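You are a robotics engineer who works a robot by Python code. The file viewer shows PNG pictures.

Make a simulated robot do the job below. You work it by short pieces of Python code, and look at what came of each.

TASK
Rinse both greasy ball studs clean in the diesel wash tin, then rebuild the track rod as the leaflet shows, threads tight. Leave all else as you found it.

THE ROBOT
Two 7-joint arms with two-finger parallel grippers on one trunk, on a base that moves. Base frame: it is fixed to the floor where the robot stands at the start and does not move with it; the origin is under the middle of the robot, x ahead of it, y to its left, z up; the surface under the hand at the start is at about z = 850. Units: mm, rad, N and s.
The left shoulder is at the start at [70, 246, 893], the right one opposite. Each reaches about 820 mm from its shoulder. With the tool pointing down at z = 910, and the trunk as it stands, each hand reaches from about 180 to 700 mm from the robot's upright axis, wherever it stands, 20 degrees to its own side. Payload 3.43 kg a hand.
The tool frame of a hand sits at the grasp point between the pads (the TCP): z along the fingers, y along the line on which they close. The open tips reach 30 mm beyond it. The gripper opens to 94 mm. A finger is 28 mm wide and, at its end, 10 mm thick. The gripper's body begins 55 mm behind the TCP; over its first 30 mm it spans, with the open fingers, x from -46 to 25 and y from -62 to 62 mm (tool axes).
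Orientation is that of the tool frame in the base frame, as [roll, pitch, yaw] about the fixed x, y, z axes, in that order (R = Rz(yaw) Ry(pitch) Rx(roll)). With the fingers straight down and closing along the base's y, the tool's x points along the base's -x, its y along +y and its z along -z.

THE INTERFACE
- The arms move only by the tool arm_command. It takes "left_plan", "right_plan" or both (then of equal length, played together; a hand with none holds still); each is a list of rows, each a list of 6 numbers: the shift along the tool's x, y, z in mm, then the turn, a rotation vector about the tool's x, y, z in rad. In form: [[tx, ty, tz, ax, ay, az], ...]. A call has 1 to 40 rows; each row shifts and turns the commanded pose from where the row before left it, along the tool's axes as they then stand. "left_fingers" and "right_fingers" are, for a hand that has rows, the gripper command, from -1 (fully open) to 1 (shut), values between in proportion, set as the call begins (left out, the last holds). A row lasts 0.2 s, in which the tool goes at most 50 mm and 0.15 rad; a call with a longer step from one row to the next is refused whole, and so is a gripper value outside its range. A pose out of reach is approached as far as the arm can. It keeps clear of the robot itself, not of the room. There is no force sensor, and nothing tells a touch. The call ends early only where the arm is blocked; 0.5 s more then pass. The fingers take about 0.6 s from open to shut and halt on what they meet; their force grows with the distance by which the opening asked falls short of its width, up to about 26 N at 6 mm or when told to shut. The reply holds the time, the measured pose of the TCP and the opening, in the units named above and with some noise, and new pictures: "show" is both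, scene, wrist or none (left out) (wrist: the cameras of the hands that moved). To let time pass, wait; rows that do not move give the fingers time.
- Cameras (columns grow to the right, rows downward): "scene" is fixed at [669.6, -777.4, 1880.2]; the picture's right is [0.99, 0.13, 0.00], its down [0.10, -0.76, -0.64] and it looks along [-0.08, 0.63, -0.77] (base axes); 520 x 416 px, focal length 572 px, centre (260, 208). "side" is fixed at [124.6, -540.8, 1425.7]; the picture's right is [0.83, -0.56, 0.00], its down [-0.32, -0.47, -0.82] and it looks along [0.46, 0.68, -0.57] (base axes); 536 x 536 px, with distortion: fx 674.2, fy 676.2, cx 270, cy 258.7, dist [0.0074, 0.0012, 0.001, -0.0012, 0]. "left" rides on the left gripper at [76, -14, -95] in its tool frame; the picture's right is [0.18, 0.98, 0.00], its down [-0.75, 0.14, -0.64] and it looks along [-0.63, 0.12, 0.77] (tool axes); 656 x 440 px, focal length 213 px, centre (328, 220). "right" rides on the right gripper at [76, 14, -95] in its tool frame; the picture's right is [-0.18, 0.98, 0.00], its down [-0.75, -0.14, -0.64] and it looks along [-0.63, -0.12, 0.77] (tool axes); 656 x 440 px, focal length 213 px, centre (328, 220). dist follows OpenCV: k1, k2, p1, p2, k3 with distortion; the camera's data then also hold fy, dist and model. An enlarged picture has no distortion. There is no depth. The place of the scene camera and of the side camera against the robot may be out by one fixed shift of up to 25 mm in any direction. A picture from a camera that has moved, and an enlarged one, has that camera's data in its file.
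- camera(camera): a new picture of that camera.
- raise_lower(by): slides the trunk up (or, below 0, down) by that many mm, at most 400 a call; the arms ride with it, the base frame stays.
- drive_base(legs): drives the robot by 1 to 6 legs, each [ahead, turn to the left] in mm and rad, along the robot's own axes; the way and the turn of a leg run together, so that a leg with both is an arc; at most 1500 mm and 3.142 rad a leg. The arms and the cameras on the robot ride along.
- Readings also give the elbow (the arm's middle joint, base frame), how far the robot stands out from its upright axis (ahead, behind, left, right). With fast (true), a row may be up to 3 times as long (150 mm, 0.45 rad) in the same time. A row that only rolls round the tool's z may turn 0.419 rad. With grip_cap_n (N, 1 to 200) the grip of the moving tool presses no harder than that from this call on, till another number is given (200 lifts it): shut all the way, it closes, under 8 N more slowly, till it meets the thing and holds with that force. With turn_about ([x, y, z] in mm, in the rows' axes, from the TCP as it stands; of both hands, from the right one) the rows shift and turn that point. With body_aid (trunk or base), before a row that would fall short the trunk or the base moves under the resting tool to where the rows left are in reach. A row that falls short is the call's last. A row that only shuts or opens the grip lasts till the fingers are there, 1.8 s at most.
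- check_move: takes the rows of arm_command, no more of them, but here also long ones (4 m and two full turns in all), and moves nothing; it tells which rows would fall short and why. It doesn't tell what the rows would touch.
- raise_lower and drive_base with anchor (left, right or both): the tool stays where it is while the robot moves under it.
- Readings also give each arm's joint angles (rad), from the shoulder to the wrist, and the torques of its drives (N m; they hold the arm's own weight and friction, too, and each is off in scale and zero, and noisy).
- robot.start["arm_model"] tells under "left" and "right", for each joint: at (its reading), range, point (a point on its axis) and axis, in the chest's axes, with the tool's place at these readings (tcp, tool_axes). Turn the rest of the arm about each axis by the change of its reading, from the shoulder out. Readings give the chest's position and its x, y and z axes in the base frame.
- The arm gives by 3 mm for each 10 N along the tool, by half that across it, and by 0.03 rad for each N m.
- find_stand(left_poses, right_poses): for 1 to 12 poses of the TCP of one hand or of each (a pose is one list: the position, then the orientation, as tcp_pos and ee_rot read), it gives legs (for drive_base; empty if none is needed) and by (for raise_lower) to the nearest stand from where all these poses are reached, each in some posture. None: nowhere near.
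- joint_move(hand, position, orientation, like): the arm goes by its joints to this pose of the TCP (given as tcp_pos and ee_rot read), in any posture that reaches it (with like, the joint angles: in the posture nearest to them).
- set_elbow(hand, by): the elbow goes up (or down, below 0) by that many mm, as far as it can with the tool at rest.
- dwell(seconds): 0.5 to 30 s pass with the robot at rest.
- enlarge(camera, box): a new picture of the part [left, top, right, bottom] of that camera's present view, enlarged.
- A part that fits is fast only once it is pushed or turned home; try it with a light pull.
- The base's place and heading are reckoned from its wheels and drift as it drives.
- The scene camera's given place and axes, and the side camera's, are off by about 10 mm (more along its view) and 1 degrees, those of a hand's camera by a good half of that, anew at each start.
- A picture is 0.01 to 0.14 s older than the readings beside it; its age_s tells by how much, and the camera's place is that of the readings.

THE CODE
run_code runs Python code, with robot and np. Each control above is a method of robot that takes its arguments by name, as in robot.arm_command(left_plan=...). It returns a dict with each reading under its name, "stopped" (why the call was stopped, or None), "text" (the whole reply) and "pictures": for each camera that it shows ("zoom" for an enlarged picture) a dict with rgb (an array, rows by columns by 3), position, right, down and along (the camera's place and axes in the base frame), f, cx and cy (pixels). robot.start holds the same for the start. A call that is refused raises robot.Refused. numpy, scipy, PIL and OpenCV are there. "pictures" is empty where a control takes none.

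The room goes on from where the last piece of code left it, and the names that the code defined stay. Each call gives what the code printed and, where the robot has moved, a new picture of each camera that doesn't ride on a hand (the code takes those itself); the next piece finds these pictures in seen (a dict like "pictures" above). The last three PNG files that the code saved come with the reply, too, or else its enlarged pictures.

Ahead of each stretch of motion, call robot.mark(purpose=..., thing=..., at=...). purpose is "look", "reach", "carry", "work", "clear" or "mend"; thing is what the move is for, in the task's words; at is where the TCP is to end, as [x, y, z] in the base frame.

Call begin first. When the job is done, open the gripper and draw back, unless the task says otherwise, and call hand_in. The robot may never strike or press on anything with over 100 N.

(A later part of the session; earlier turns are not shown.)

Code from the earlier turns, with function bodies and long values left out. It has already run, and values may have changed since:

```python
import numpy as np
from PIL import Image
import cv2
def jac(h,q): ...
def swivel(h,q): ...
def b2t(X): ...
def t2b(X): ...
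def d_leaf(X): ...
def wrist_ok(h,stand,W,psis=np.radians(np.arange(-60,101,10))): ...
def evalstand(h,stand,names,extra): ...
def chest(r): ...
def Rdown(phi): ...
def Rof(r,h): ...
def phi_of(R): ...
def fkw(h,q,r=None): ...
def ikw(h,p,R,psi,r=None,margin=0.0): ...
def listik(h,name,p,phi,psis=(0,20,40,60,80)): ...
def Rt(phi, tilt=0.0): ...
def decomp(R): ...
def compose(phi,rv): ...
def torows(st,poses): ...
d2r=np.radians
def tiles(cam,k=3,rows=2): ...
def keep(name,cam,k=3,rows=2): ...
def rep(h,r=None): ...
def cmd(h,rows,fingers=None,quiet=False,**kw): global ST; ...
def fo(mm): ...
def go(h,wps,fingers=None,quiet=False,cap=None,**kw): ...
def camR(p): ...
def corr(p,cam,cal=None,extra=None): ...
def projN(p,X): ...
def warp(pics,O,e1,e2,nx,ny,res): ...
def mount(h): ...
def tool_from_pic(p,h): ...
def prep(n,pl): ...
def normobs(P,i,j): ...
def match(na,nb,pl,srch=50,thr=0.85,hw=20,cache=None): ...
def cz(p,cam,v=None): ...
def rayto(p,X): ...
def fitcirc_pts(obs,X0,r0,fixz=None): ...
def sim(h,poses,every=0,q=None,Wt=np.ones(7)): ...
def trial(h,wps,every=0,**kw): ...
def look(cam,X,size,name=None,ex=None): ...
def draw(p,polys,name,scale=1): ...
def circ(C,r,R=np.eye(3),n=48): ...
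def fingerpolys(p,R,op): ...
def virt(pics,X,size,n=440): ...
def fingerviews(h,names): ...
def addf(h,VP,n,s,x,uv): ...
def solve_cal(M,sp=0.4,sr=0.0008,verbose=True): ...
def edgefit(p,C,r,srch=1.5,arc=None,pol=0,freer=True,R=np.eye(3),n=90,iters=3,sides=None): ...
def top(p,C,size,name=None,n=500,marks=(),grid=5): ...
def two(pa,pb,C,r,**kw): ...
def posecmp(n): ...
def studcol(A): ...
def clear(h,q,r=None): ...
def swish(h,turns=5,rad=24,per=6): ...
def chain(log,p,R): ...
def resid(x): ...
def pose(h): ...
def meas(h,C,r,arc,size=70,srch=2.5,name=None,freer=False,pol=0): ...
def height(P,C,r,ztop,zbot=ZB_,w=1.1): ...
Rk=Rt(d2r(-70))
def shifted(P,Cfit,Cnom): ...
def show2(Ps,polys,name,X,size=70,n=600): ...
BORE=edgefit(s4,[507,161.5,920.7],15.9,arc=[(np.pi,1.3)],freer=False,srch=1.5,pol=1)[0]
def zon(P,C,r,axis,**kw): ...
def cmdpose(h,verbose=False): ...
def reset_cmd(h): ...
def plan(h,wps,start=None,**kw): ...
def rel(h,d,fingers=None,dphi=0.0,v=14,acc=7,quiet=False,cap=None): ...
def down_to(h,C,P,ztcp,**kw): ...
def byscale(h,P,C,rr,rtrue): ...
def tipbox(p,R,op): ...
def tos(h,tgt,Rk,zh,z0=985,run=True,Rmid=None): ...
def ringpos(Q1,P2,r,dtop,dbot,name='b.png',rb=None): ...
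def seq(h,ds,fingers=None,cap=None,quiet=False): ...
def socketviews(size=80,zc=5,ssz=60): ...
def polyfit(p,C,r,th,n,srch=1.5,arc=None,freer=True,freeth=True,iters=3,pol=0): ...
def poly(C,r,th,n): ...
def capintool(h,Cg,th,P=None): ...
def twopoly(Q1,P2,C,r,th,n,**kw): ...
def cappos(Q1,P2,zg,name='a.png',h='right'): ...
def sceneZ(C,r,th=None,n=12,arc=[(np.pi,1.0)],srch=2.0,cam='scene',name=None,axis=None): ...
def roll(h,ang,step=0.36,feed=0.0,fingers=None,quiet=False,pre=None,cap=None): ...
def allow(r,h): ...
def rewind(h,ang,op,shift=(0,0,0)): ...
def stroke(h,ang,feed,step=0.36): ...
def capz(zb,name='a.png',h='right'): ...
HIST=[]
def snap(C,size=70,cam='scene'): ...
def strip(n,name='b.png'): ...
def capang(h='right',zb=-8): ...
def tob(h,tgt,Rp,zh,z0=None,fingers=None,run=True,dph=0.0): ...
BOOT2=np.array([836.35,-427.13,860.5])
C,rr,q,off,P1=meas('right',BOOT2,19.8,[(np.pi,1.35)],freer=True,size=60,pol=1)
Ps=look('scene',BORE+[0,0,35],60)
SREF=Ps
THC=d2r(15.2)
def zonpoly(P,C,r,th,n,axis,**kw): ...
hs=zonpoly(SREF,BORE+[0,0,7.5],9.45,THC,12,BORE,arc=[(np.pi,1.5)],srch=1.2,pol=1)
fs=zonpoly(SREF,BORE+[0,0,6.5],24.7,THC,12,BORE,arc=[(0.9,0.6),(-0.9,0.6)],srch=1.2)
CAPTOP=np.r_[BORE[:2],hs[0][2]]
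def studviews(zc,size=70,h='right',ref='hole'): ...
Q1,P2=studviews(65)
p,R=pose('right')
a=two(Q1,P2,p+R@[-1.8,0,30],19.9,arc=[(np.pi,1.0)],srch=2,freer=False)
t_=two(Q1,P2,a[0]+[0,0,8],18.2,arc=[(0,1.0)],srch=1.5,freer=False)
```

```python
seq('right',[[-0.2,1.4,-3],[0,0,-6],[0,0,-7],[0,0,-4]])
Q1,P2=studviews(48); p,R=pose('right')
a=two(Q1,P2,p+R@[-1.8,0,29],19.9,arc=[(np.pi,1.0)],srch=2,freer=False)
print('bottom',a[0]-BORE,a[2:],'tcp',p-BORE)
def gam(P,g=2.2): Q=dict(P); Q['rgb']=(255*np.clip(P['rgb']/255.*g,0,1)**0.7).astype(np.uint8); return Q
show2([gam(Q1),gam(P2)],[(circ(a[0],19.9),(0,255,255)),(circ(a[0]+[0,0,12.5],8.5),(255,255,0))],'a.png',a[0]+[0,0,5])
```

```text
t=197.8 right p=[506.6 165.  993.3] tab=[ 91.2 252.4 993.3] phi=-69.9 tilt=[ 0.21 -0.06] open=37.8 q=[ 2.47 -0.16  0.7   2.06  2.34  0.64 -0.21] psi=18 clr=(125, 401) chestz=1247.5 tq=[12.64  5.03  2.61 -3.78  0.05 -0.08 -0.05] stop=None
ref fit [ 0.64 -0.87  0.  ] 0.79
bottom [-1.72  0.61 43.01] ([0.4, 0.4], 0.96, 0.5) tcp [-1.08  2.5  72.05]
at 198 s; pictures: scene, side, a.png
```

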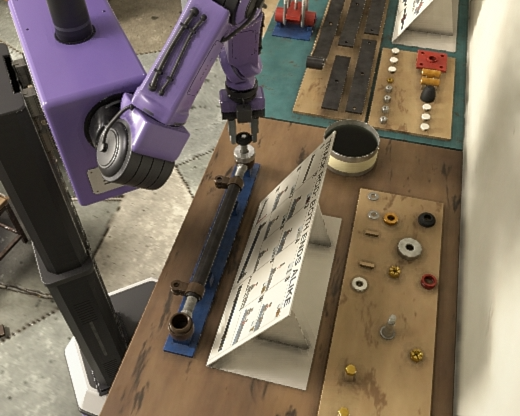

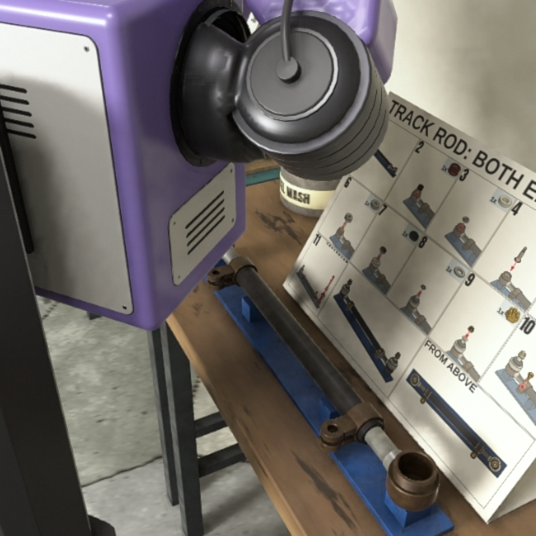

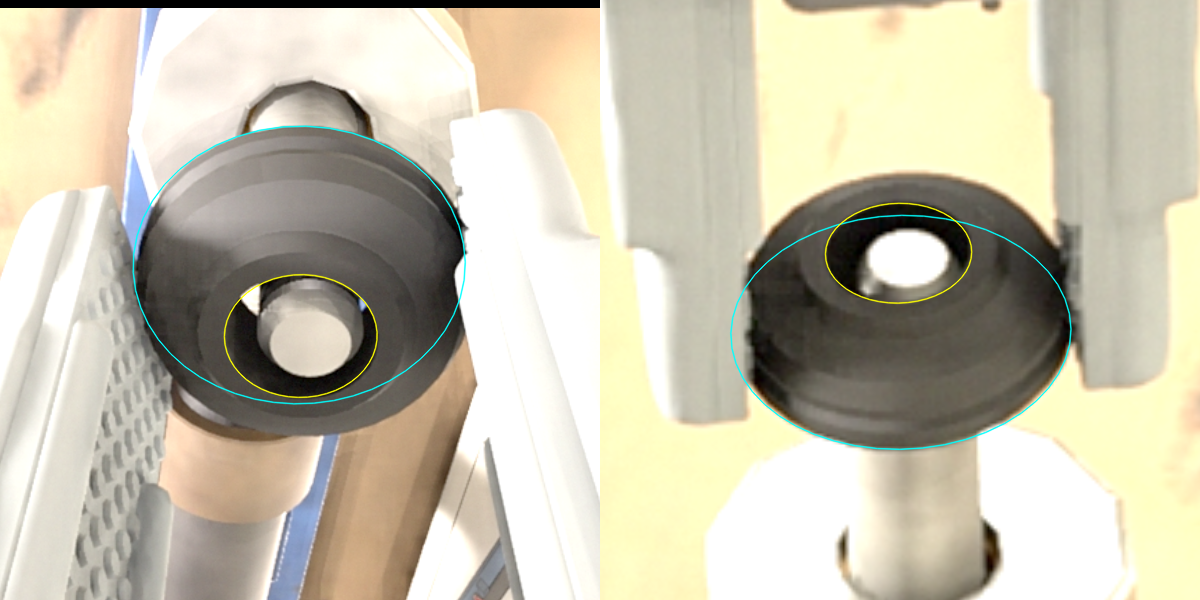

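```python
seq('right',[[1.1,-0.6,-1.0],[0,0,-3],[0,0,-6],[0,0,-8],[0,0,-8],[0,0,-6],[0,0,-3.0]]); cmdpose('right',True)
def bootz(zg=29,name='a.png',h='right'):
    p,R=pose(h); X,th,q,P=sceneZ(np.r_[BORE[:2],p[2]-zg],19.9,axis=BORE+[-0.5,0,0]); print('boot bottom',X-BORE,round(q,2),'tcp',p-BORE,'cmd',cmdpose(h)[0]-BORE)
    show2([gam(look(h,X+[0,0,8],90),1.5),gam(P,1.5)],[(circ(X,19.9),(0,255,0))],name,X+[0,0,5],80); return X[2]-BORE[2]
bootz()
```

```text
t=199.4 right p=[506.2 164.1 958.6] tab=[ 90.9 251.5 958.6] phi=-69.8 tilt=[ 0.15 -0.06] open=37.8 q=[ 2.38 -0.2   0.66  2.03  2.28  0.57 -0.13] psi=19 clr=(115, 395) chestz=1247.3 tq=[11.01  4.09  3.09 -1.96  0.34  0.26 -0.09] stop=None
actual-cmd [-1.15 -0.16  0.28] [-0.99 -1.18  3.67]
boot bottom [-0.96 -0.07  9.39] 0.64 tcp [-0.69  2.11 38.53] cmd [ 0.46  2.26 38.25]
at 199 s; pictures: scene, side, a.png
```

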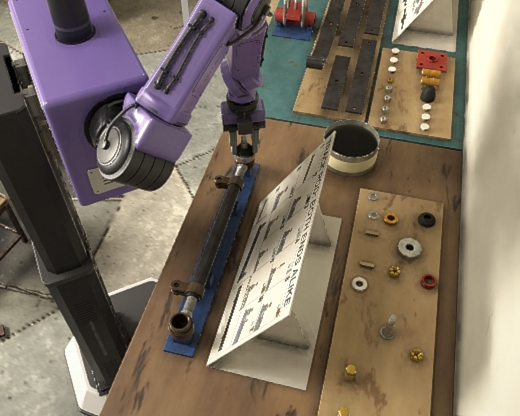

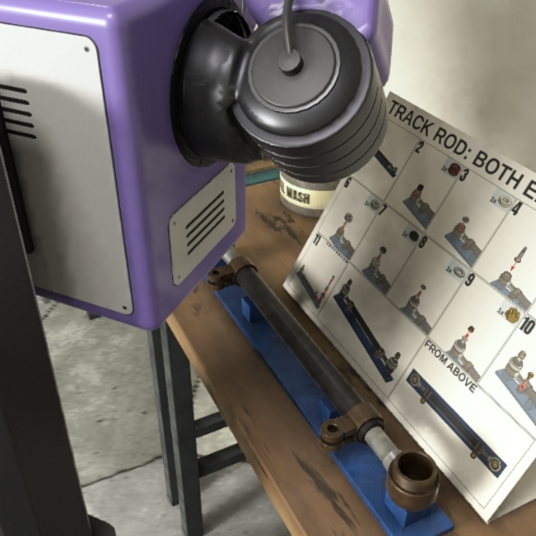

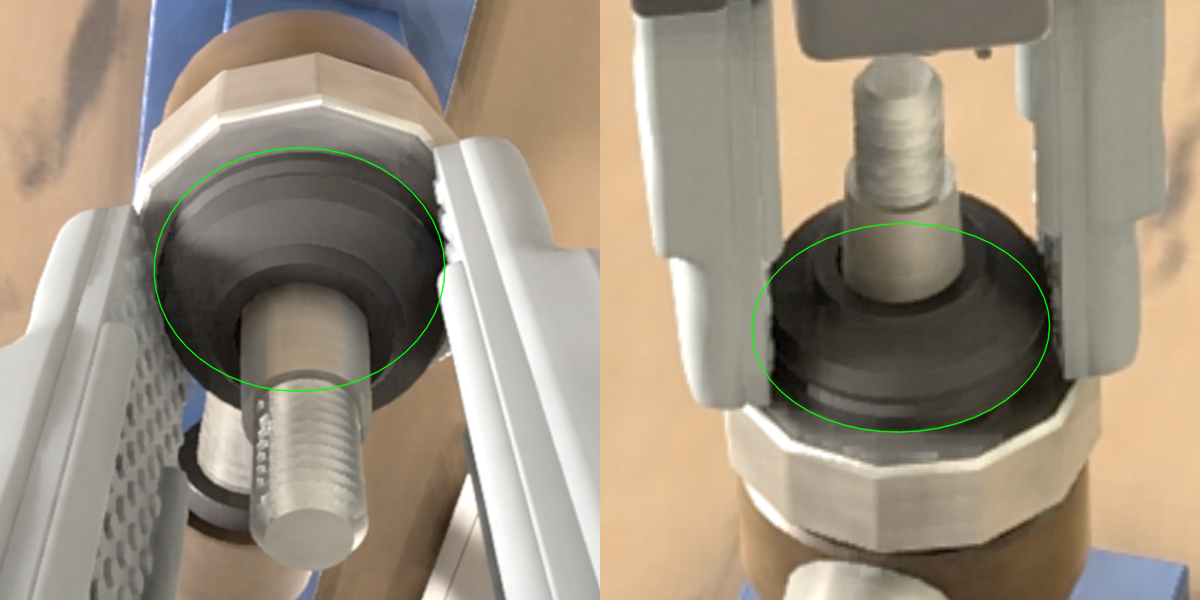

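```python
robot.mark(purpose='work',thing='press the boot home on the cap and try it with a light pull',at=[507,164,956])
seq('right',[[-0.5,0,-2],[0,0,-2.5]]); cmdpose('right',True); z1=bootz(28.5,'a.png'); snap(BORE+[0,0,12])
seq('right',[[0,0,3],[0,0,3.5]]); cmdpose('right',True); z2=bootz(29,'c.png'); snap(BORE+[0,0,12]); strip(2)
```

```text
t=200.2 right p=[506.2 164.  958.4] tab=[ 90.9 251.4 958.4] phi=-69.7 tilt=[0.26 0.11] open=37.8 q=[ 2.38 -0.2   0.66  2.03  2.27  0.56 -0.13] psi=19 clr=(115, 395) chestz=1247.5 tq=[ 7.12  0.96  2.1   0.09  0.33 -0.05  0.06] stop=None
actual-cmd [-0.51 -0.32  4.08] [ 4.08 -3.91  4.29]
boot bottom [-0.84 -0.05  9.4 ] 0.68 tcp [-0.58  1.93 37.88] cmd [-0.06  2.25 33.8 ]
t=200.8 right p=[506.4 164.1 958.4] tab=[ 91.1 251.5 958.4] phi=-69.8 tilt=[-0.03  0.17] open=37.8 q=[ 2.38 -0.19  0.66  2.03  2.27  0.57 -0.13] psi=19 clr=(114, 391) chestz=1246.9 tq=[12.59  5.71  2.75 -2.14  0.19  0.38 -0.01] stop=None
actual-cmd [ 0.16  0.22 -2.48] [0.43 2.11 2.43]
boot bottom [-0.78 -0.04  9.43] 0.54 tcp [ 0.08  2.45 37.79] cmd [-0.08  2.23 40.27]
at 201 s; pictures: scene, side, a.png, c.png, b.png
```

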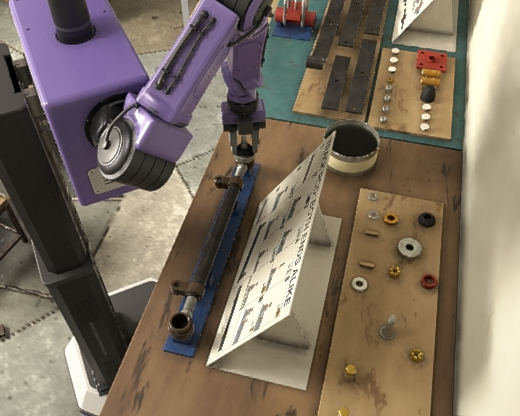

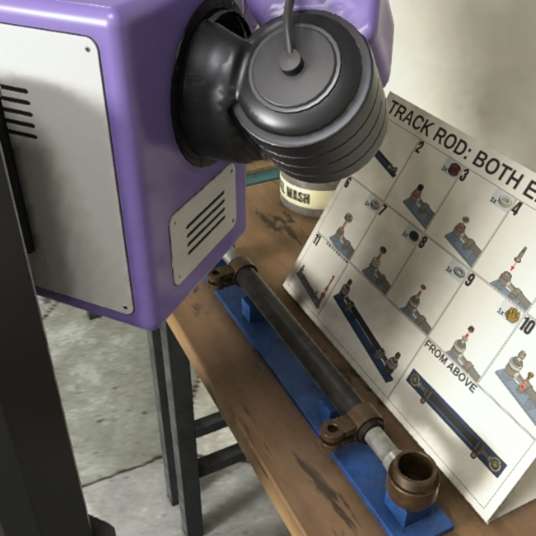

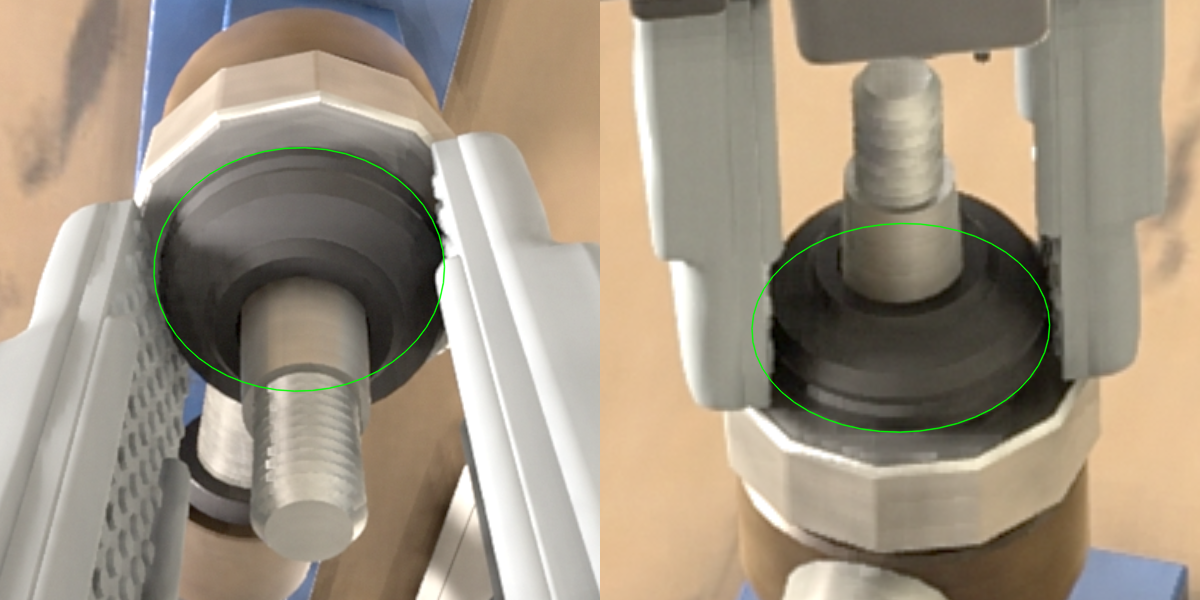

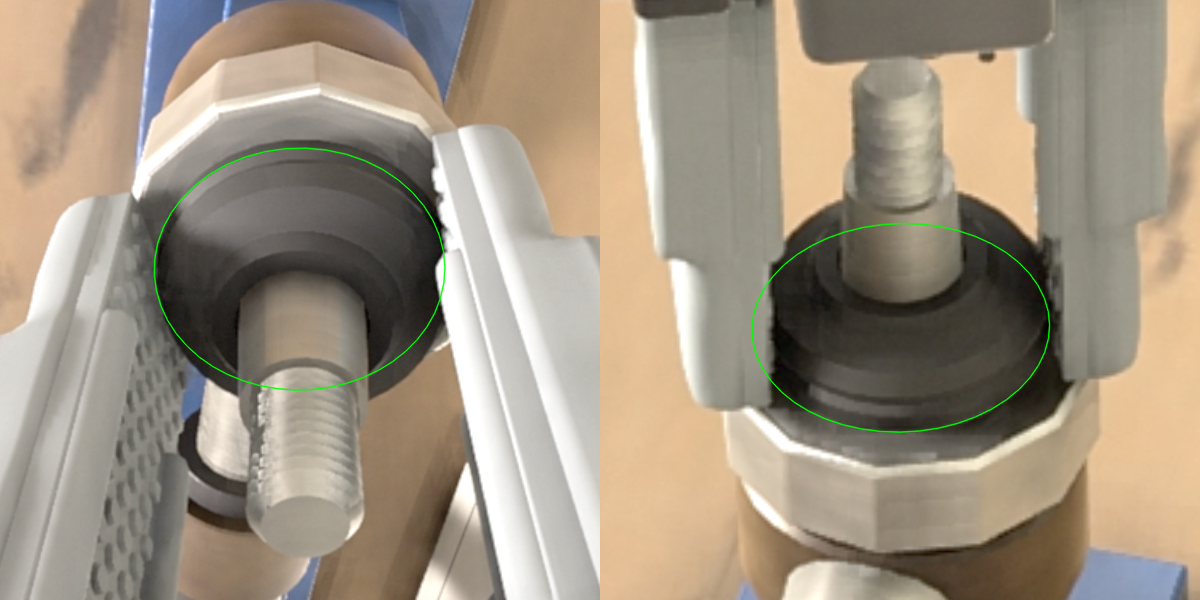

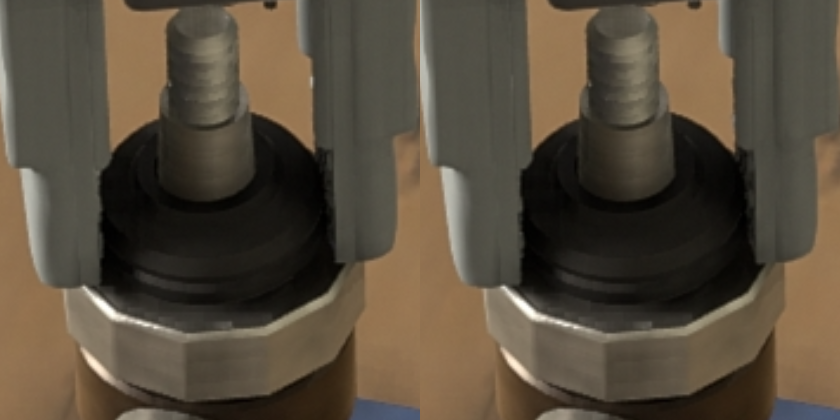

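```python
cmd('right',[[0,0,0,0,0,0]],fingers=fo(47)); cmdpose('right',True); z3=bootz(31,'a.png')
Q1,P2=studviews(12,80,ref='rim')
c=twopoly(Q1,P2,BORE+[0,0,7.5],23.9,THC,12,arc=[(np.pi,0.9)],srch=1.0); print('cap top-face edge',c[0]-BORE,c[1:])
a=two(Q1,P2,BORE+[-0.5,0,9],19.9,arc=[(np.pi,1.0)],srch=1.5,freer=False); print('boot bottom',a[0]-BORE,a[2:])
show2([gam(Q1,1.5),gam(P2,1.5)],[(circ(a[0],19.9),(0,255,255)),(poly(c[0],23.9,THC,12),(255,255,0))],'b.png',BORE+[0,0,10],62,700)
```

```text
t=201.6 right p=[506.7 163.1 960.8] tab=[ 91.5 250.5 960.8] phi=-69.8 tilt=[-0.09  0.17] open=46.9 q=[ 2.38 -0.19  0.67  2.04  2.27  0.57 -0.13] psi=19 clr=(115, 392) chestz=1247.7 tq=[13.31  4.36  2.3  -3.61  0.    0.   -0.02] stop=None
actual-cmd [-0.56 -1.05  0.05] [2.06 3.34 2.38]
boot bottom [-3.44 -0.47  8.94] 0.29 tcp [-0.65  1.16 40.33] cmd [-0.09  2.21 40.28]
ref fit [-0.09 -1.21  0.  ] 0.52
cap top-face edge [0.43 1.29 6.22] ([0.7, 0.7], 0.89, 0.82)
boot bottom [ 0.44 -0.6   5.49] ([0.9, 0.9], 0.89, 0.21)
at 202 s; pictures: scene, side, a.png, b.png
```

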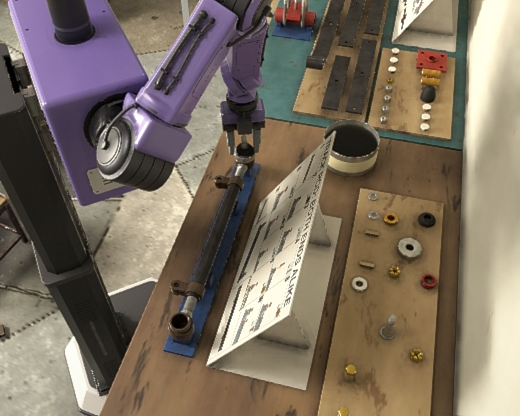

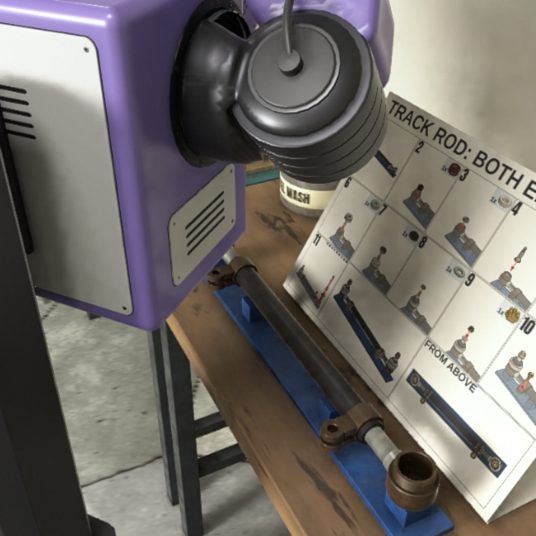

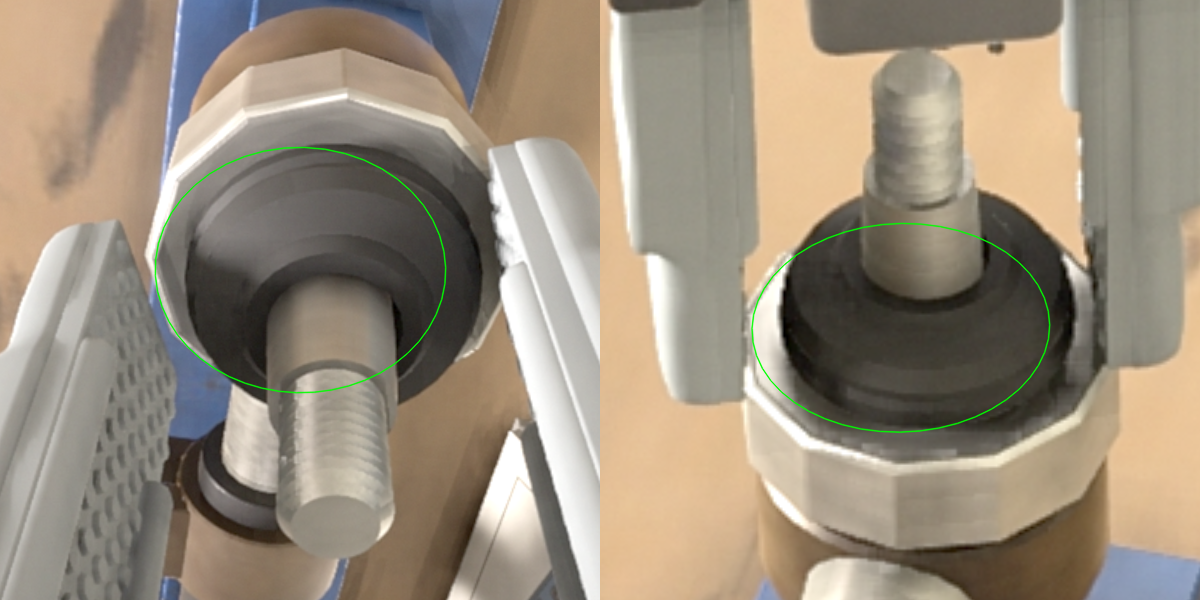

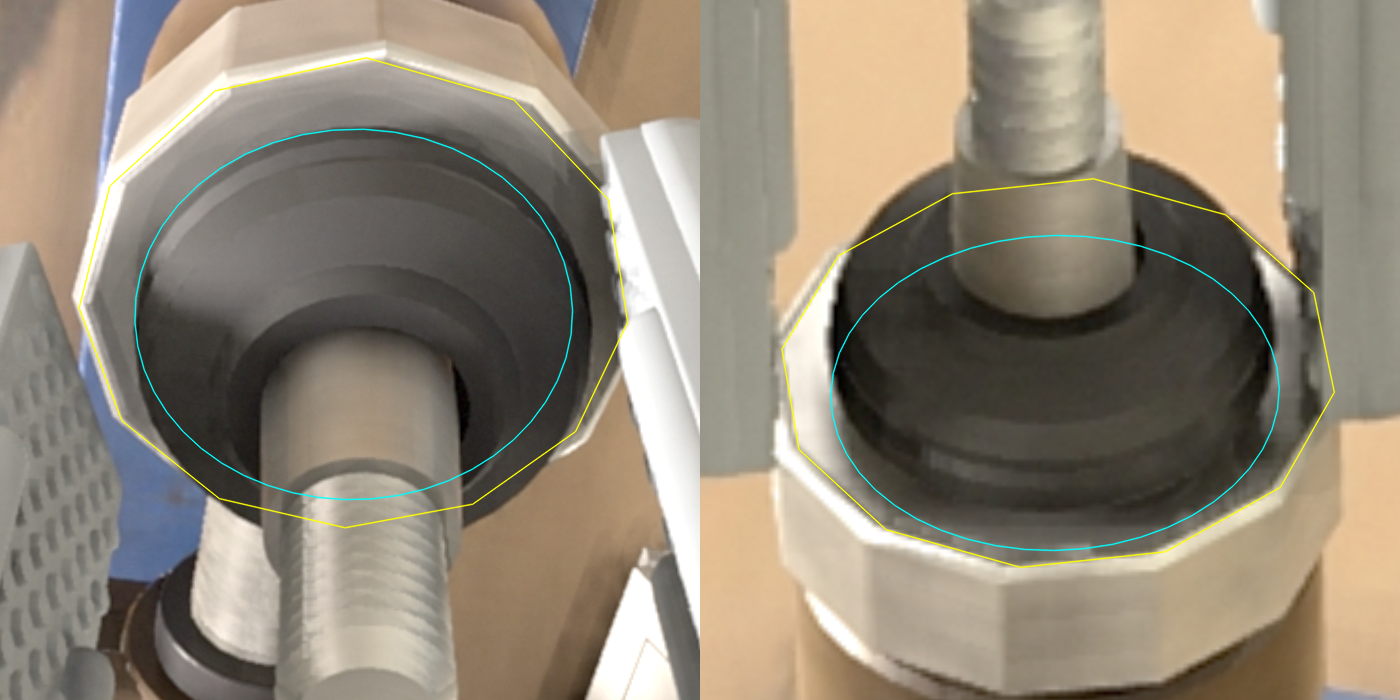

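```python
snap(BORE+[0,0,12]); 
ims=[cv2.resize((255*np.clip(i/255.*2.5,0,1)**0.7).astype(np.uint8),None,fx=1.6,fy=1.6,interpolation=cv2.INTER_CUBIC) for i in HIST[-2:]]
Image.fromarray(np.hstack(ims)).save('a.png')
def bootsil(axis=None,cam='scene',zg=16):
    axis=BORE if axis is None else axis; P=look(cam,axis+[0,0,12],60)
    return zon(P,axis+[0,0,zg],18.2,axis,arc=[(0.8,0.3),(-0.8,0.3)],srch=2,pol=1)
print(bootsil(), bootsil(cam='right'))
```

```text
(938.55, array([0.11, 0.02]), 0.81) (937.95, array([1.02, 0.07]), 1.0)
at 202 s; pictures: a.png
```

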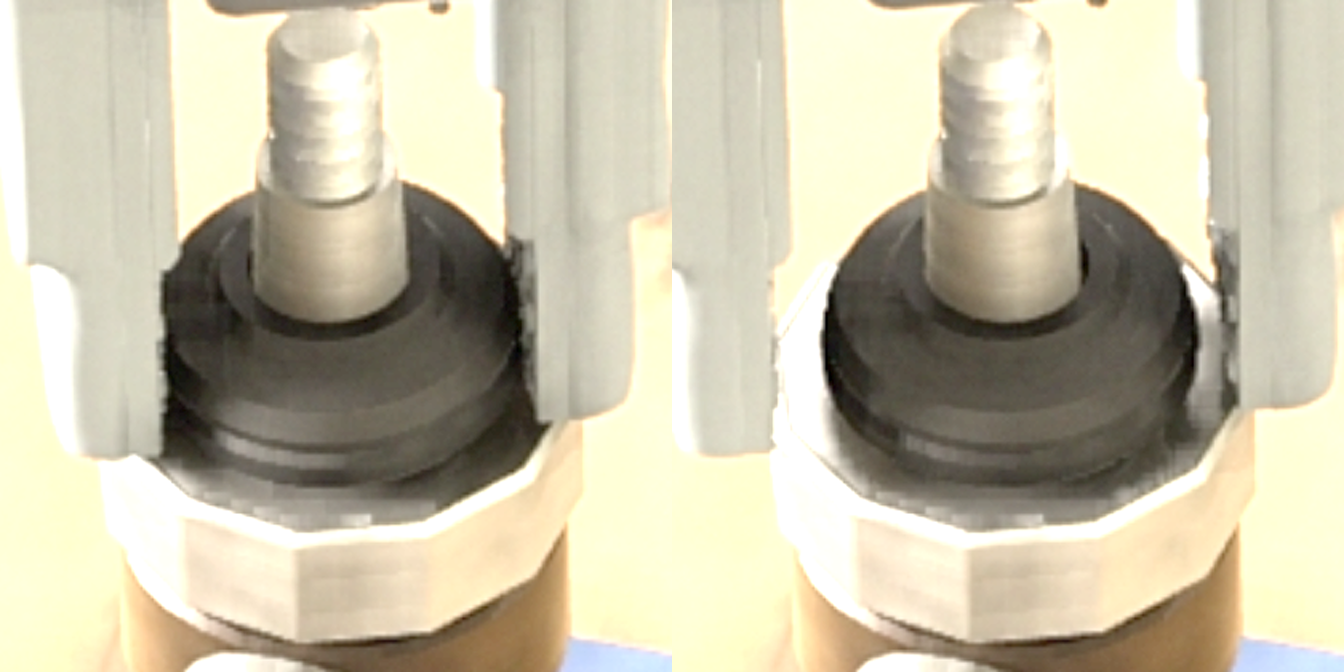

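```python
robot.mark(purpose='work',thing='press the boot home on the cap',at=[507.4,163,958])
seq('right',[[0.7,-0.8,3.0]])
seq('right',[[0,0,0],[0,0,-2],[0,0,-2.5],[0,0,-2.5]],fingers=1); cmdpose('right',True); print(bootsil()); snap(BORE+[0,0,12]); strip(2,'a.png')
```

```text
t=202.1 right p=[507.6 163.7 962.2] tab=[ 92.4 251.2 962.2] phi=-69.8 tilt=[-0.03  0.17] open=46.9 q=[ 2.39 -0.18  0.67  2.04  2.27  0.58 -0.13] psi=19 clr=(115, 392) chestz=1247.7 tq=[13.17  5.3   2.56 -3.22 -0.03  0.04 -0.05] stop=None
t=203.4 right p=[507.9 162.7 962.3] tab=[ 92.8 250.3 962.3] phi=-69.8 tilt=[0.26 0.11] open=37.7 q=[ 2.38 -0.19  0.67  2.03  2.26  0.58 -0.13] psi=19 clr=(114, 392) chestz=1247.7 tq=[ 5.95  0.73  2.08 -0.06  0.33 -0.49  0.02] stop=None
actual-cmd [-0.05 -0.38  5.58] [ 2.77 -2.53  3.33]
(938.56, array([0.11, 0.02]), 0.88)
at 203 s; pictures: scene, side, a.png
```

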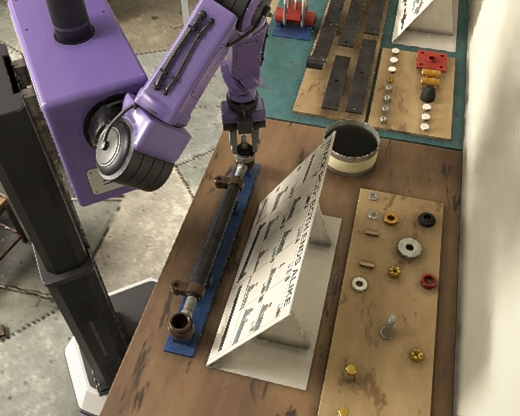

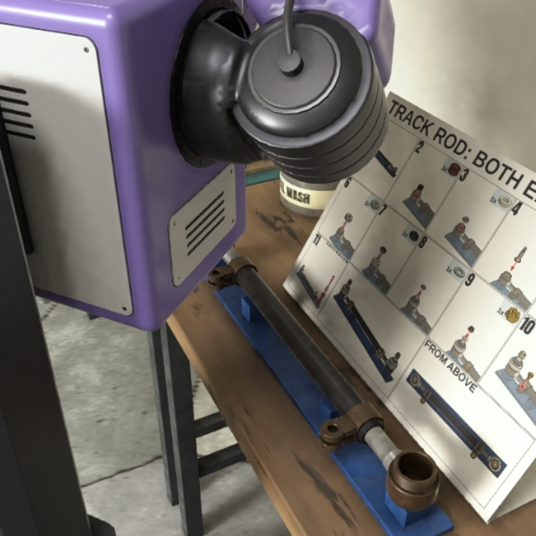

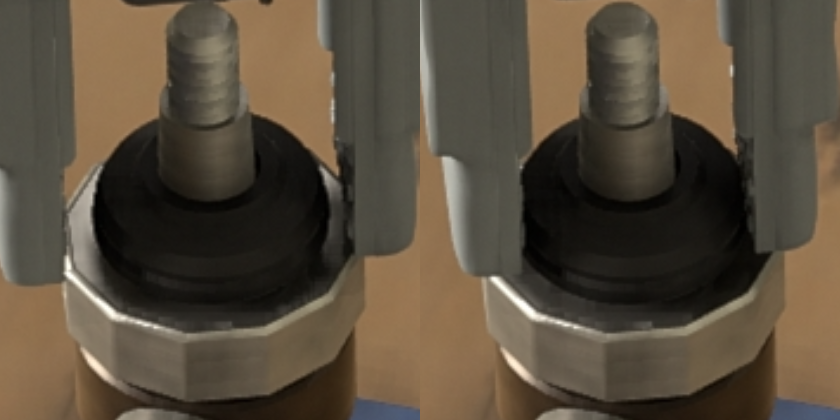

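```python
seq('right',[[0,0,-2],[0,0,-2.5]]); cmdpose('right',True); print(bootsil())
NUT2=np.array([894.5,-284,872.]); W2=np.array([818,57.3,863.])
PN=look('scene',NUT2,60); PW2=look('scene',W2,60)
Image.fromarray(np.hstack([virt([PN],NUT2-[0,0,4],45,500)['rgb'],virt([PW2],W2,45,500)['rgb']])).save('a.png')
```

```text
t=204.0 right p=[507.5 162.9 961.5] tab=[ 92.4 250.4 961.5] phi=-69.8 tilt=[0.38 0.11] open=37.9 q=[ 2.38 -0.19  0.66  2.03  2.26  0.58 -0.13] psi=19 clr=(115, 393) chestz=1246.8 tq=[ 4.14  1.11  1.15 -0.83  0.18 -0.8   0.  ] stop=None
actual-cmd [-0.01 -0.7   8.77] [ 2.19 -4.26  2.63]
(938.55, array([0.1 , 0.02]), 0.94)
at 204 s; pictures: scene, side, a.png
```

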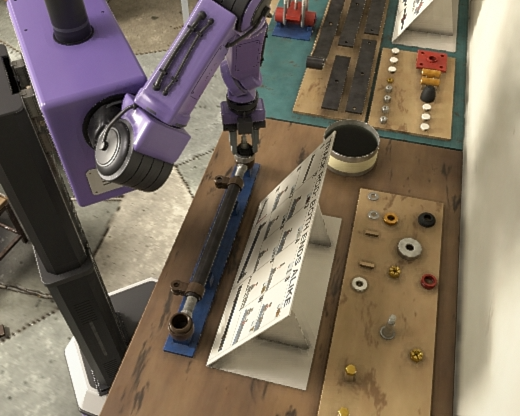

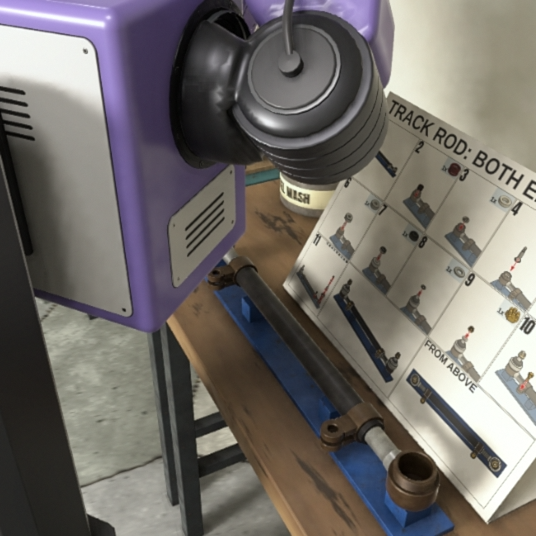

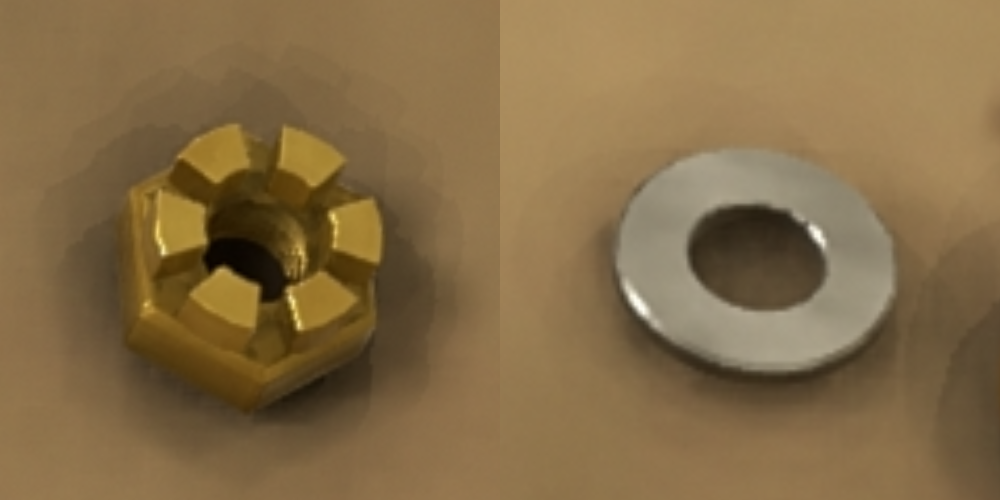

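```python
robot.mark(purpose='clear',thing='black boot',at=[507.2,162.2,1030])
seq('right',[[0,0,4.5],[0,0,4.5]],quiet=True)
cmd('right',[[0,0,0,0,0,0]],fingers=fo(46))
PW1=look('scene',[817,113,862],60); a=edgefit(PW1,[817.5,113.3,862],12.6,arc=[(0,1.6)],srch=3); print(a); W1=a[0]
robot.mark(purpose='reach',thing='washer for the left end',at=[W1[0],W1[1],889])
p,R=cmdpose('right'); Rp=Rt(d2r(-48))
wps=[(np.r_[p[:2],1030],None),(t2b([330,275,1020]),Rt(d2r(-56))),(np.r_[W1[:2],970],Rp),(np.r_[W1[:2],908],Rp)]
trial('right',wps,0,blend=15); go('right',wps,blend=15,vend=10,fingers=fo(38))
C,rr,q,off,P1=meas('right',W1,12.6,[(0,1.5)],name='a.png',freer=True,size=50); print(C,rr,q,off,pose('right')[0]); print(height(P1,C,12.6,862.3),edgefit(P1,C,6.4,arc=[(np.pi,1.5)],srch=1))
print(bootsil())
```

```text
t=205.4 right p=[506.7 162.9 960.1] tab=[ 91.6 250.4 960.1] phi=-69.8 tilt=[0.15 0.  ] open=45.7 q=[ 2.38 -0.19  0.67  2.04  2.26  0.57 -0.12] psi=19 clr=(113, 391) chestz=1247.9 tq=[11.94  5.33  2.36 -3.18  0.02  0.   -0.11] stop=None
(array([818.73, 113.98, 862.  ]), np.float64(12.431117766536625), 0.9333333333333333)
  sim 13 [407. 238. 908.] psi 33 [ 1.87  0.27  0.49  1.24  2.11  0.98 -1.43] (47, 139) err 0.0
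  worst clear [47, 139] limit margin 0.23
  14 rows; every row is in reach
t=208.6 right p=[819.2 116.4 907. ] tab=[407.3 240.1 907. ] phi=-48.1 tilt=[-0.03 -0.17] open=37.3 q=[ 1.87  0.27  0.48  1.23  2.11  0.98 -1.43] psi=32 clr=(45, 140) chestz=1247.1 tq=[19.92 -0.81  4.05 -4.33 -0.05 -0.06 -0.03] stop=None
[817.77 114.29 862.  ] 12.602457264295074 0.9761904761904762 [-1.54 -1.11 43.91] [818.32 116.06 906.34]
(array([817.97, 113.83, 861.05]), np.float64(12.74), np.float64(0.85), 0.95, 1.0) (array([817.79, 114.39, 862.  ]), np.float64(6.199513387908102), 1.0)
(939.72, array([-0.03, -0.01]), 0.38)
at 209 s; pictures: scene, side, a.png
```

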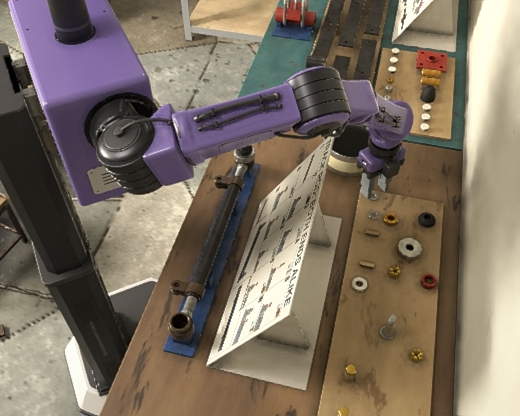

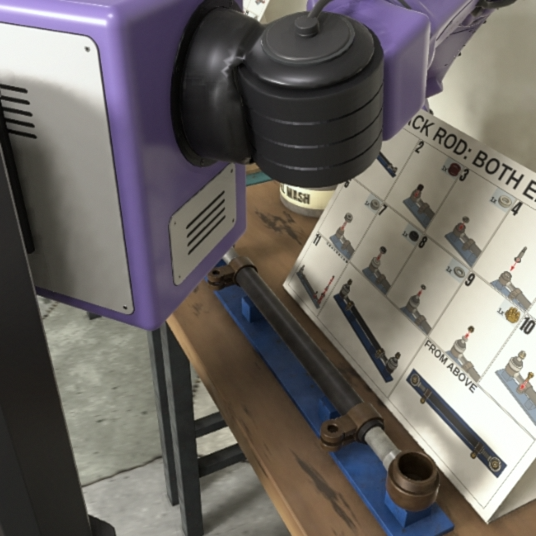

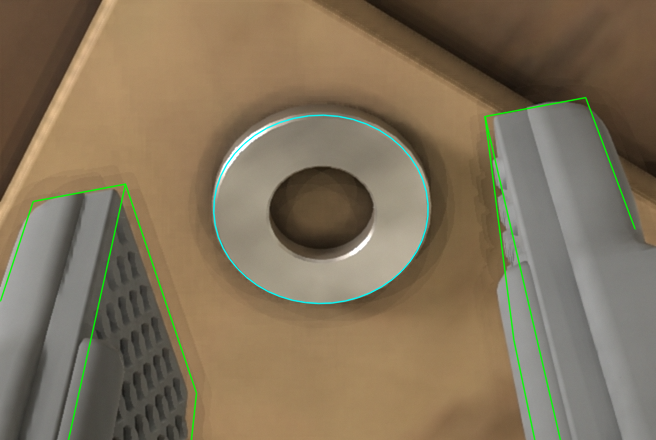

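```python
down_to('right',C,P1,888.3,v=8,acc=6); cmdpose('right',True)
C,rr,q,off,P1=meas('right',W1,12.6,[(0,1.5)],name='a.png',freer=True,size=50); print(C,rr,q,off,pose('right')[0],byscale('right',P1,C,rr,12.6))
P2=look('scene',W1,60); show2([P2],[],'b.png',W1+[0,0,5],70)
```

```text
move [  0.12  -2.24 -18.04]
t=209.8 right p=[819.2 113.2 888.7] tab=[407.7 236.9 888.7] phi=-48.1 tilt=[-0.03 -0.17] open=37.3 q=[ 1.82  0.27  0.49  1.2   2.1   0.96 -1.43] psi=33 clr=(39, 138) chestz=1248.1 tq=[18.77 -0.04  3.36 -4.09 -0.02  0.01 -0.11] stop=None
actual-cmd [ 0.72  0.76 -0.71] [-2.33 -2.01 -2.55]
[819.55 113.46 862.  ] 12.505259949944724 1.0 [ 1.41  0.25 27.06] [819.58 112.53 889.22] [ 0.86  0.15 27.93]
at 210 s; pictures: scene, side, a.png, b.png
```

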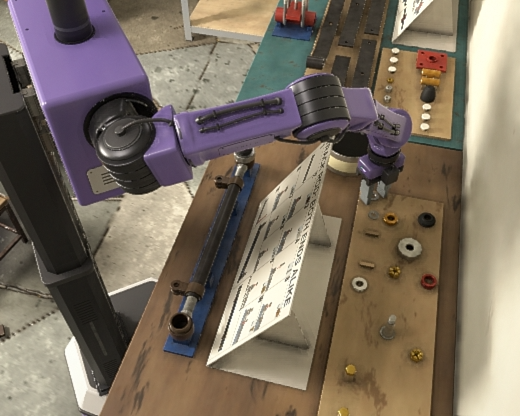

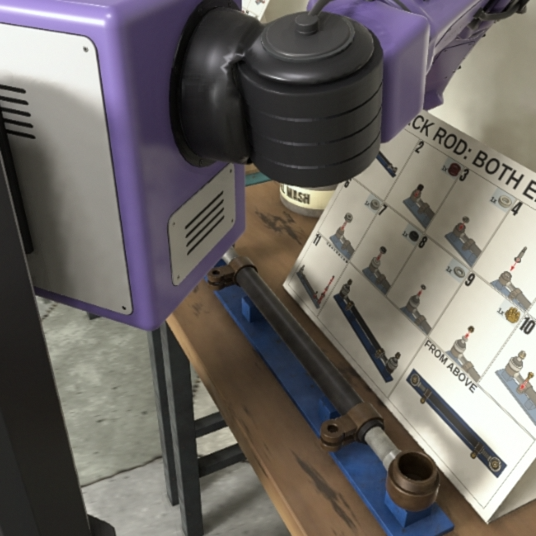

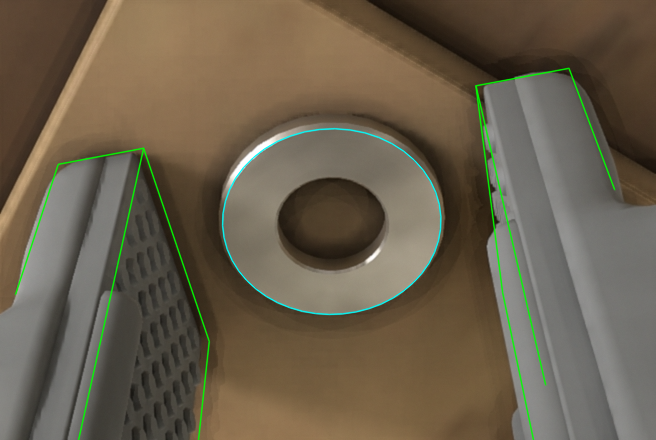

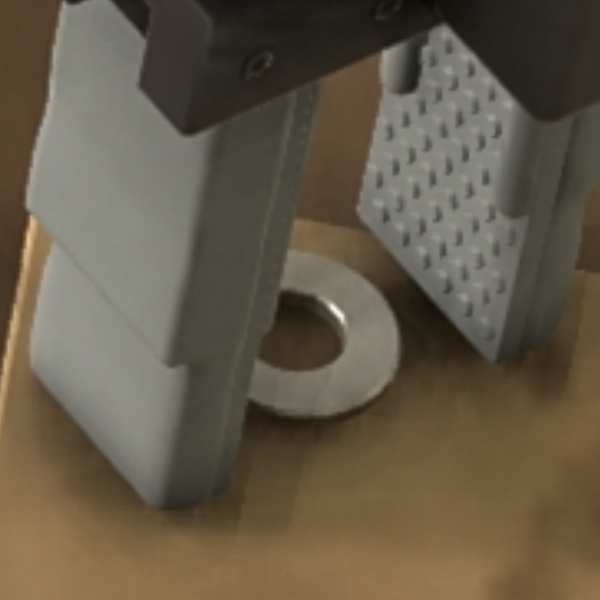

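```python
cmd('right',[[0.8,0.15,0.7,0,0,0]],quiet=True); cmdpose('right',True)
r=cmd('right',[[0,0,0,0,0,0]],fingers=1)
C,rr,q,off,P1=meas('right',W1,12.6,[(0,1.0)],name='a.png',size=50); print(C,rr,q,off,pose('right')[0])
if r['right_opening']>22:
    robot.mark(purpose='carry',thing='washer onto the left stud',at=[506.6,162.2,990])
    p,R=cmdpose('right')
    wps=[(np.r_[p[:2],975],None),(t2b([330,275,1025]),Rt(d2r(-56))),(BORE+[-0.3,0,115],Rk),(BORE+[-0.3,0,93],Rk)]
    go('right',wps,blend=15,vend=9)
    P1=look('right',BORE+[0,0,55],70); P2=look('scene',BORE+[0,0,55],60); show2([P1,P2],[],'b.png',BORE+[0,0,58],60)
```

```text
actual-cmd [ 0.67  0.45 -0.32] [-4.16 -2.13 -1.44]
t=211.1 right p=[819.  113.4 889.1] tab=[407.5 237.1 889.1] phi=-48.1 tilt=[-0.03 -0.17] open=25.0 q=[ 1.82  0.27  0.49  1.2   2.1   0.96 -1.43] psi=33 clr=(39, 138) chestz=1248.1 tq=[17.55 -0.29  3.09 -2.63  0.15 -0.07 -0.03] stop=None
[819.39 114.79 862.  ] 12.6 0.9642857142857143 [ 1.21  0.15 26.32] [819.72 113.35 889.21]
t=214.3 right p=[ 507.2  162.4 1012.3] tab=[  92.1  249.9 1012.3] phi=-69.6 tilt=[-0.26 -0.06] open=25.0 q=[ 2.49 -0.08  0.73  2.08  2.29  0.71 -0.22] psi=21 clr=(128, 390) chestz=1248.2 tq=[12.38  5.13  2.76 -3.44  0.01 -0.1  -0.03] stop=None
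at 214 s; pictures: scene, side, a.png, b.png
```

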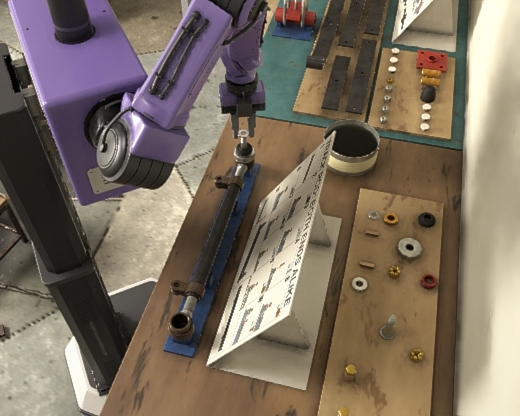

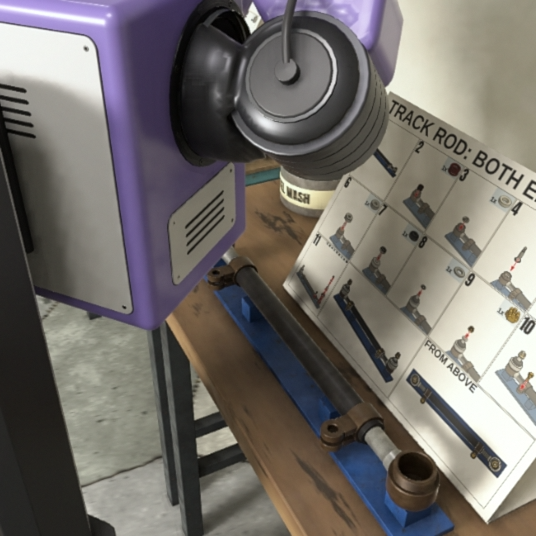

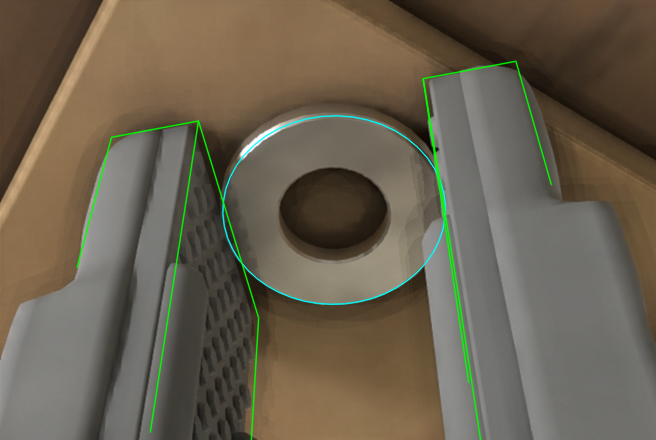

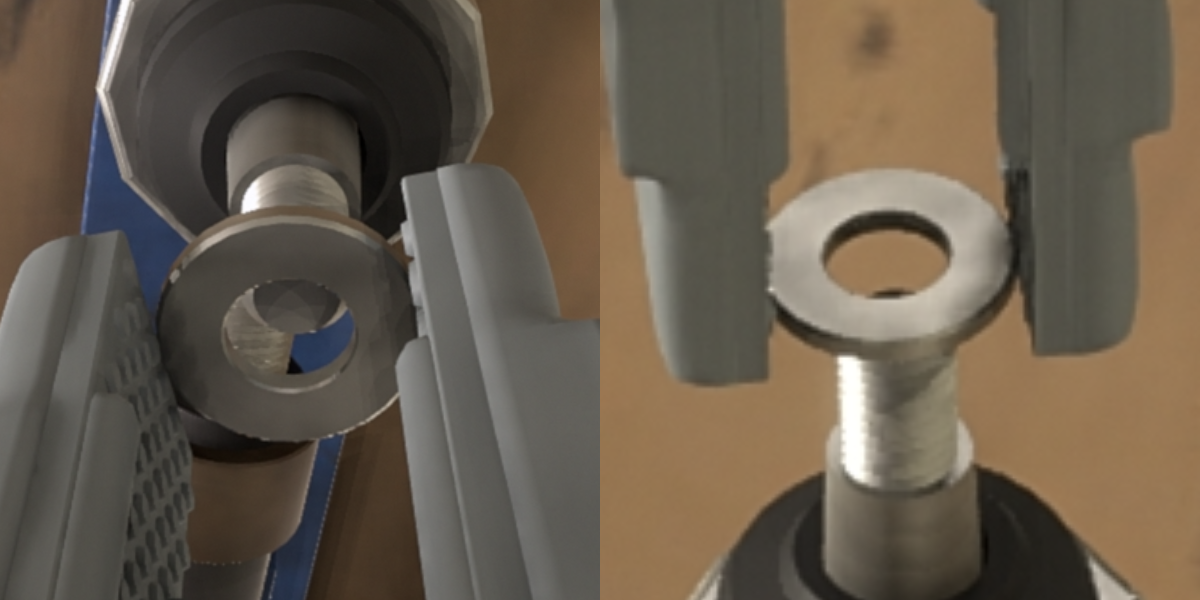

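```python
SAX=np.r_[BORE[:2]+[-0.55,0.0],BORE[2]+55.3]
js=zon(P2,SAX-[0,0,16.5],5.95,SAX,arc=[(np.pi,1.1)],srch=1.5,pol=-1); print('thread foot',js, js[0]-BORE[2]); FOOT=np.r_[SAX[:2],js[0]]
def tipviews(zc=55,h='right',size=70):
    P1=look(h,BORE+[0,0,zc],size); P2=look('scene',BORE+[0,0,zc],60)
    f=edgefit(P1,FOOT,5.95,arc=[(np.pi,1.1)],srch=1.8,freer=False,pol=-1); print('ref fit',f[0]-FOOT,f[2]); return shifted(P1,f[0],FOOT),P2
Q1,P2=tipviews(); print('tip far edge via hand',edgefit(Q1,SAX,4.55,arc=[(0,1.0)],srch=1.0,freer=False)[0]-SAX)
def washpos(Q1,P2,h='right'):
    p,R=pose(h); a=two(Q1,P2,p-[0,0,27.5],6.25,arc=[(np.pi,1.4)],srch=1.8,freer=False); b=two(Q1,P2,a[0],12.6,arc=[(0,1.0)],srch=1.0,freer=False)
    print('hole',a[0]-SAX,a[2:],'outer',b[0]-SAX,b[2:],'tcp',p-SAX)
    show2([Q1,P2],[(circ(a[0],6.25),(0,255,255)),(circ(b[0],12.6),(255,255,0)),(circ(FOOT,5.95),(0,255,0)),(circ(SAX,4.55),(255,0,255))],'a.png',a[0]-[0,0,6],50); return (a[0]+b[0])/2-SAX
dw=washpos(Q1,P2)
```

```text
thread foot (957.82, array([-0.07, -0.01]), 0.87) 37.120000000000005
ref fit [ 0.29 -1.07  0.  ] 1.0
tip far edge via hand [-0.03 -0.04  0.  ]
hole [-0.96  0.36  8.11] ([0.2, 0.2], 0.6, 0.85) outer [-0.52  0.31  8.48] ([0.1, 0.1], 0.75, 0.96) tcp [ 0.11 -0.42 36.51]
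at 214 s; pictures: a.png
```

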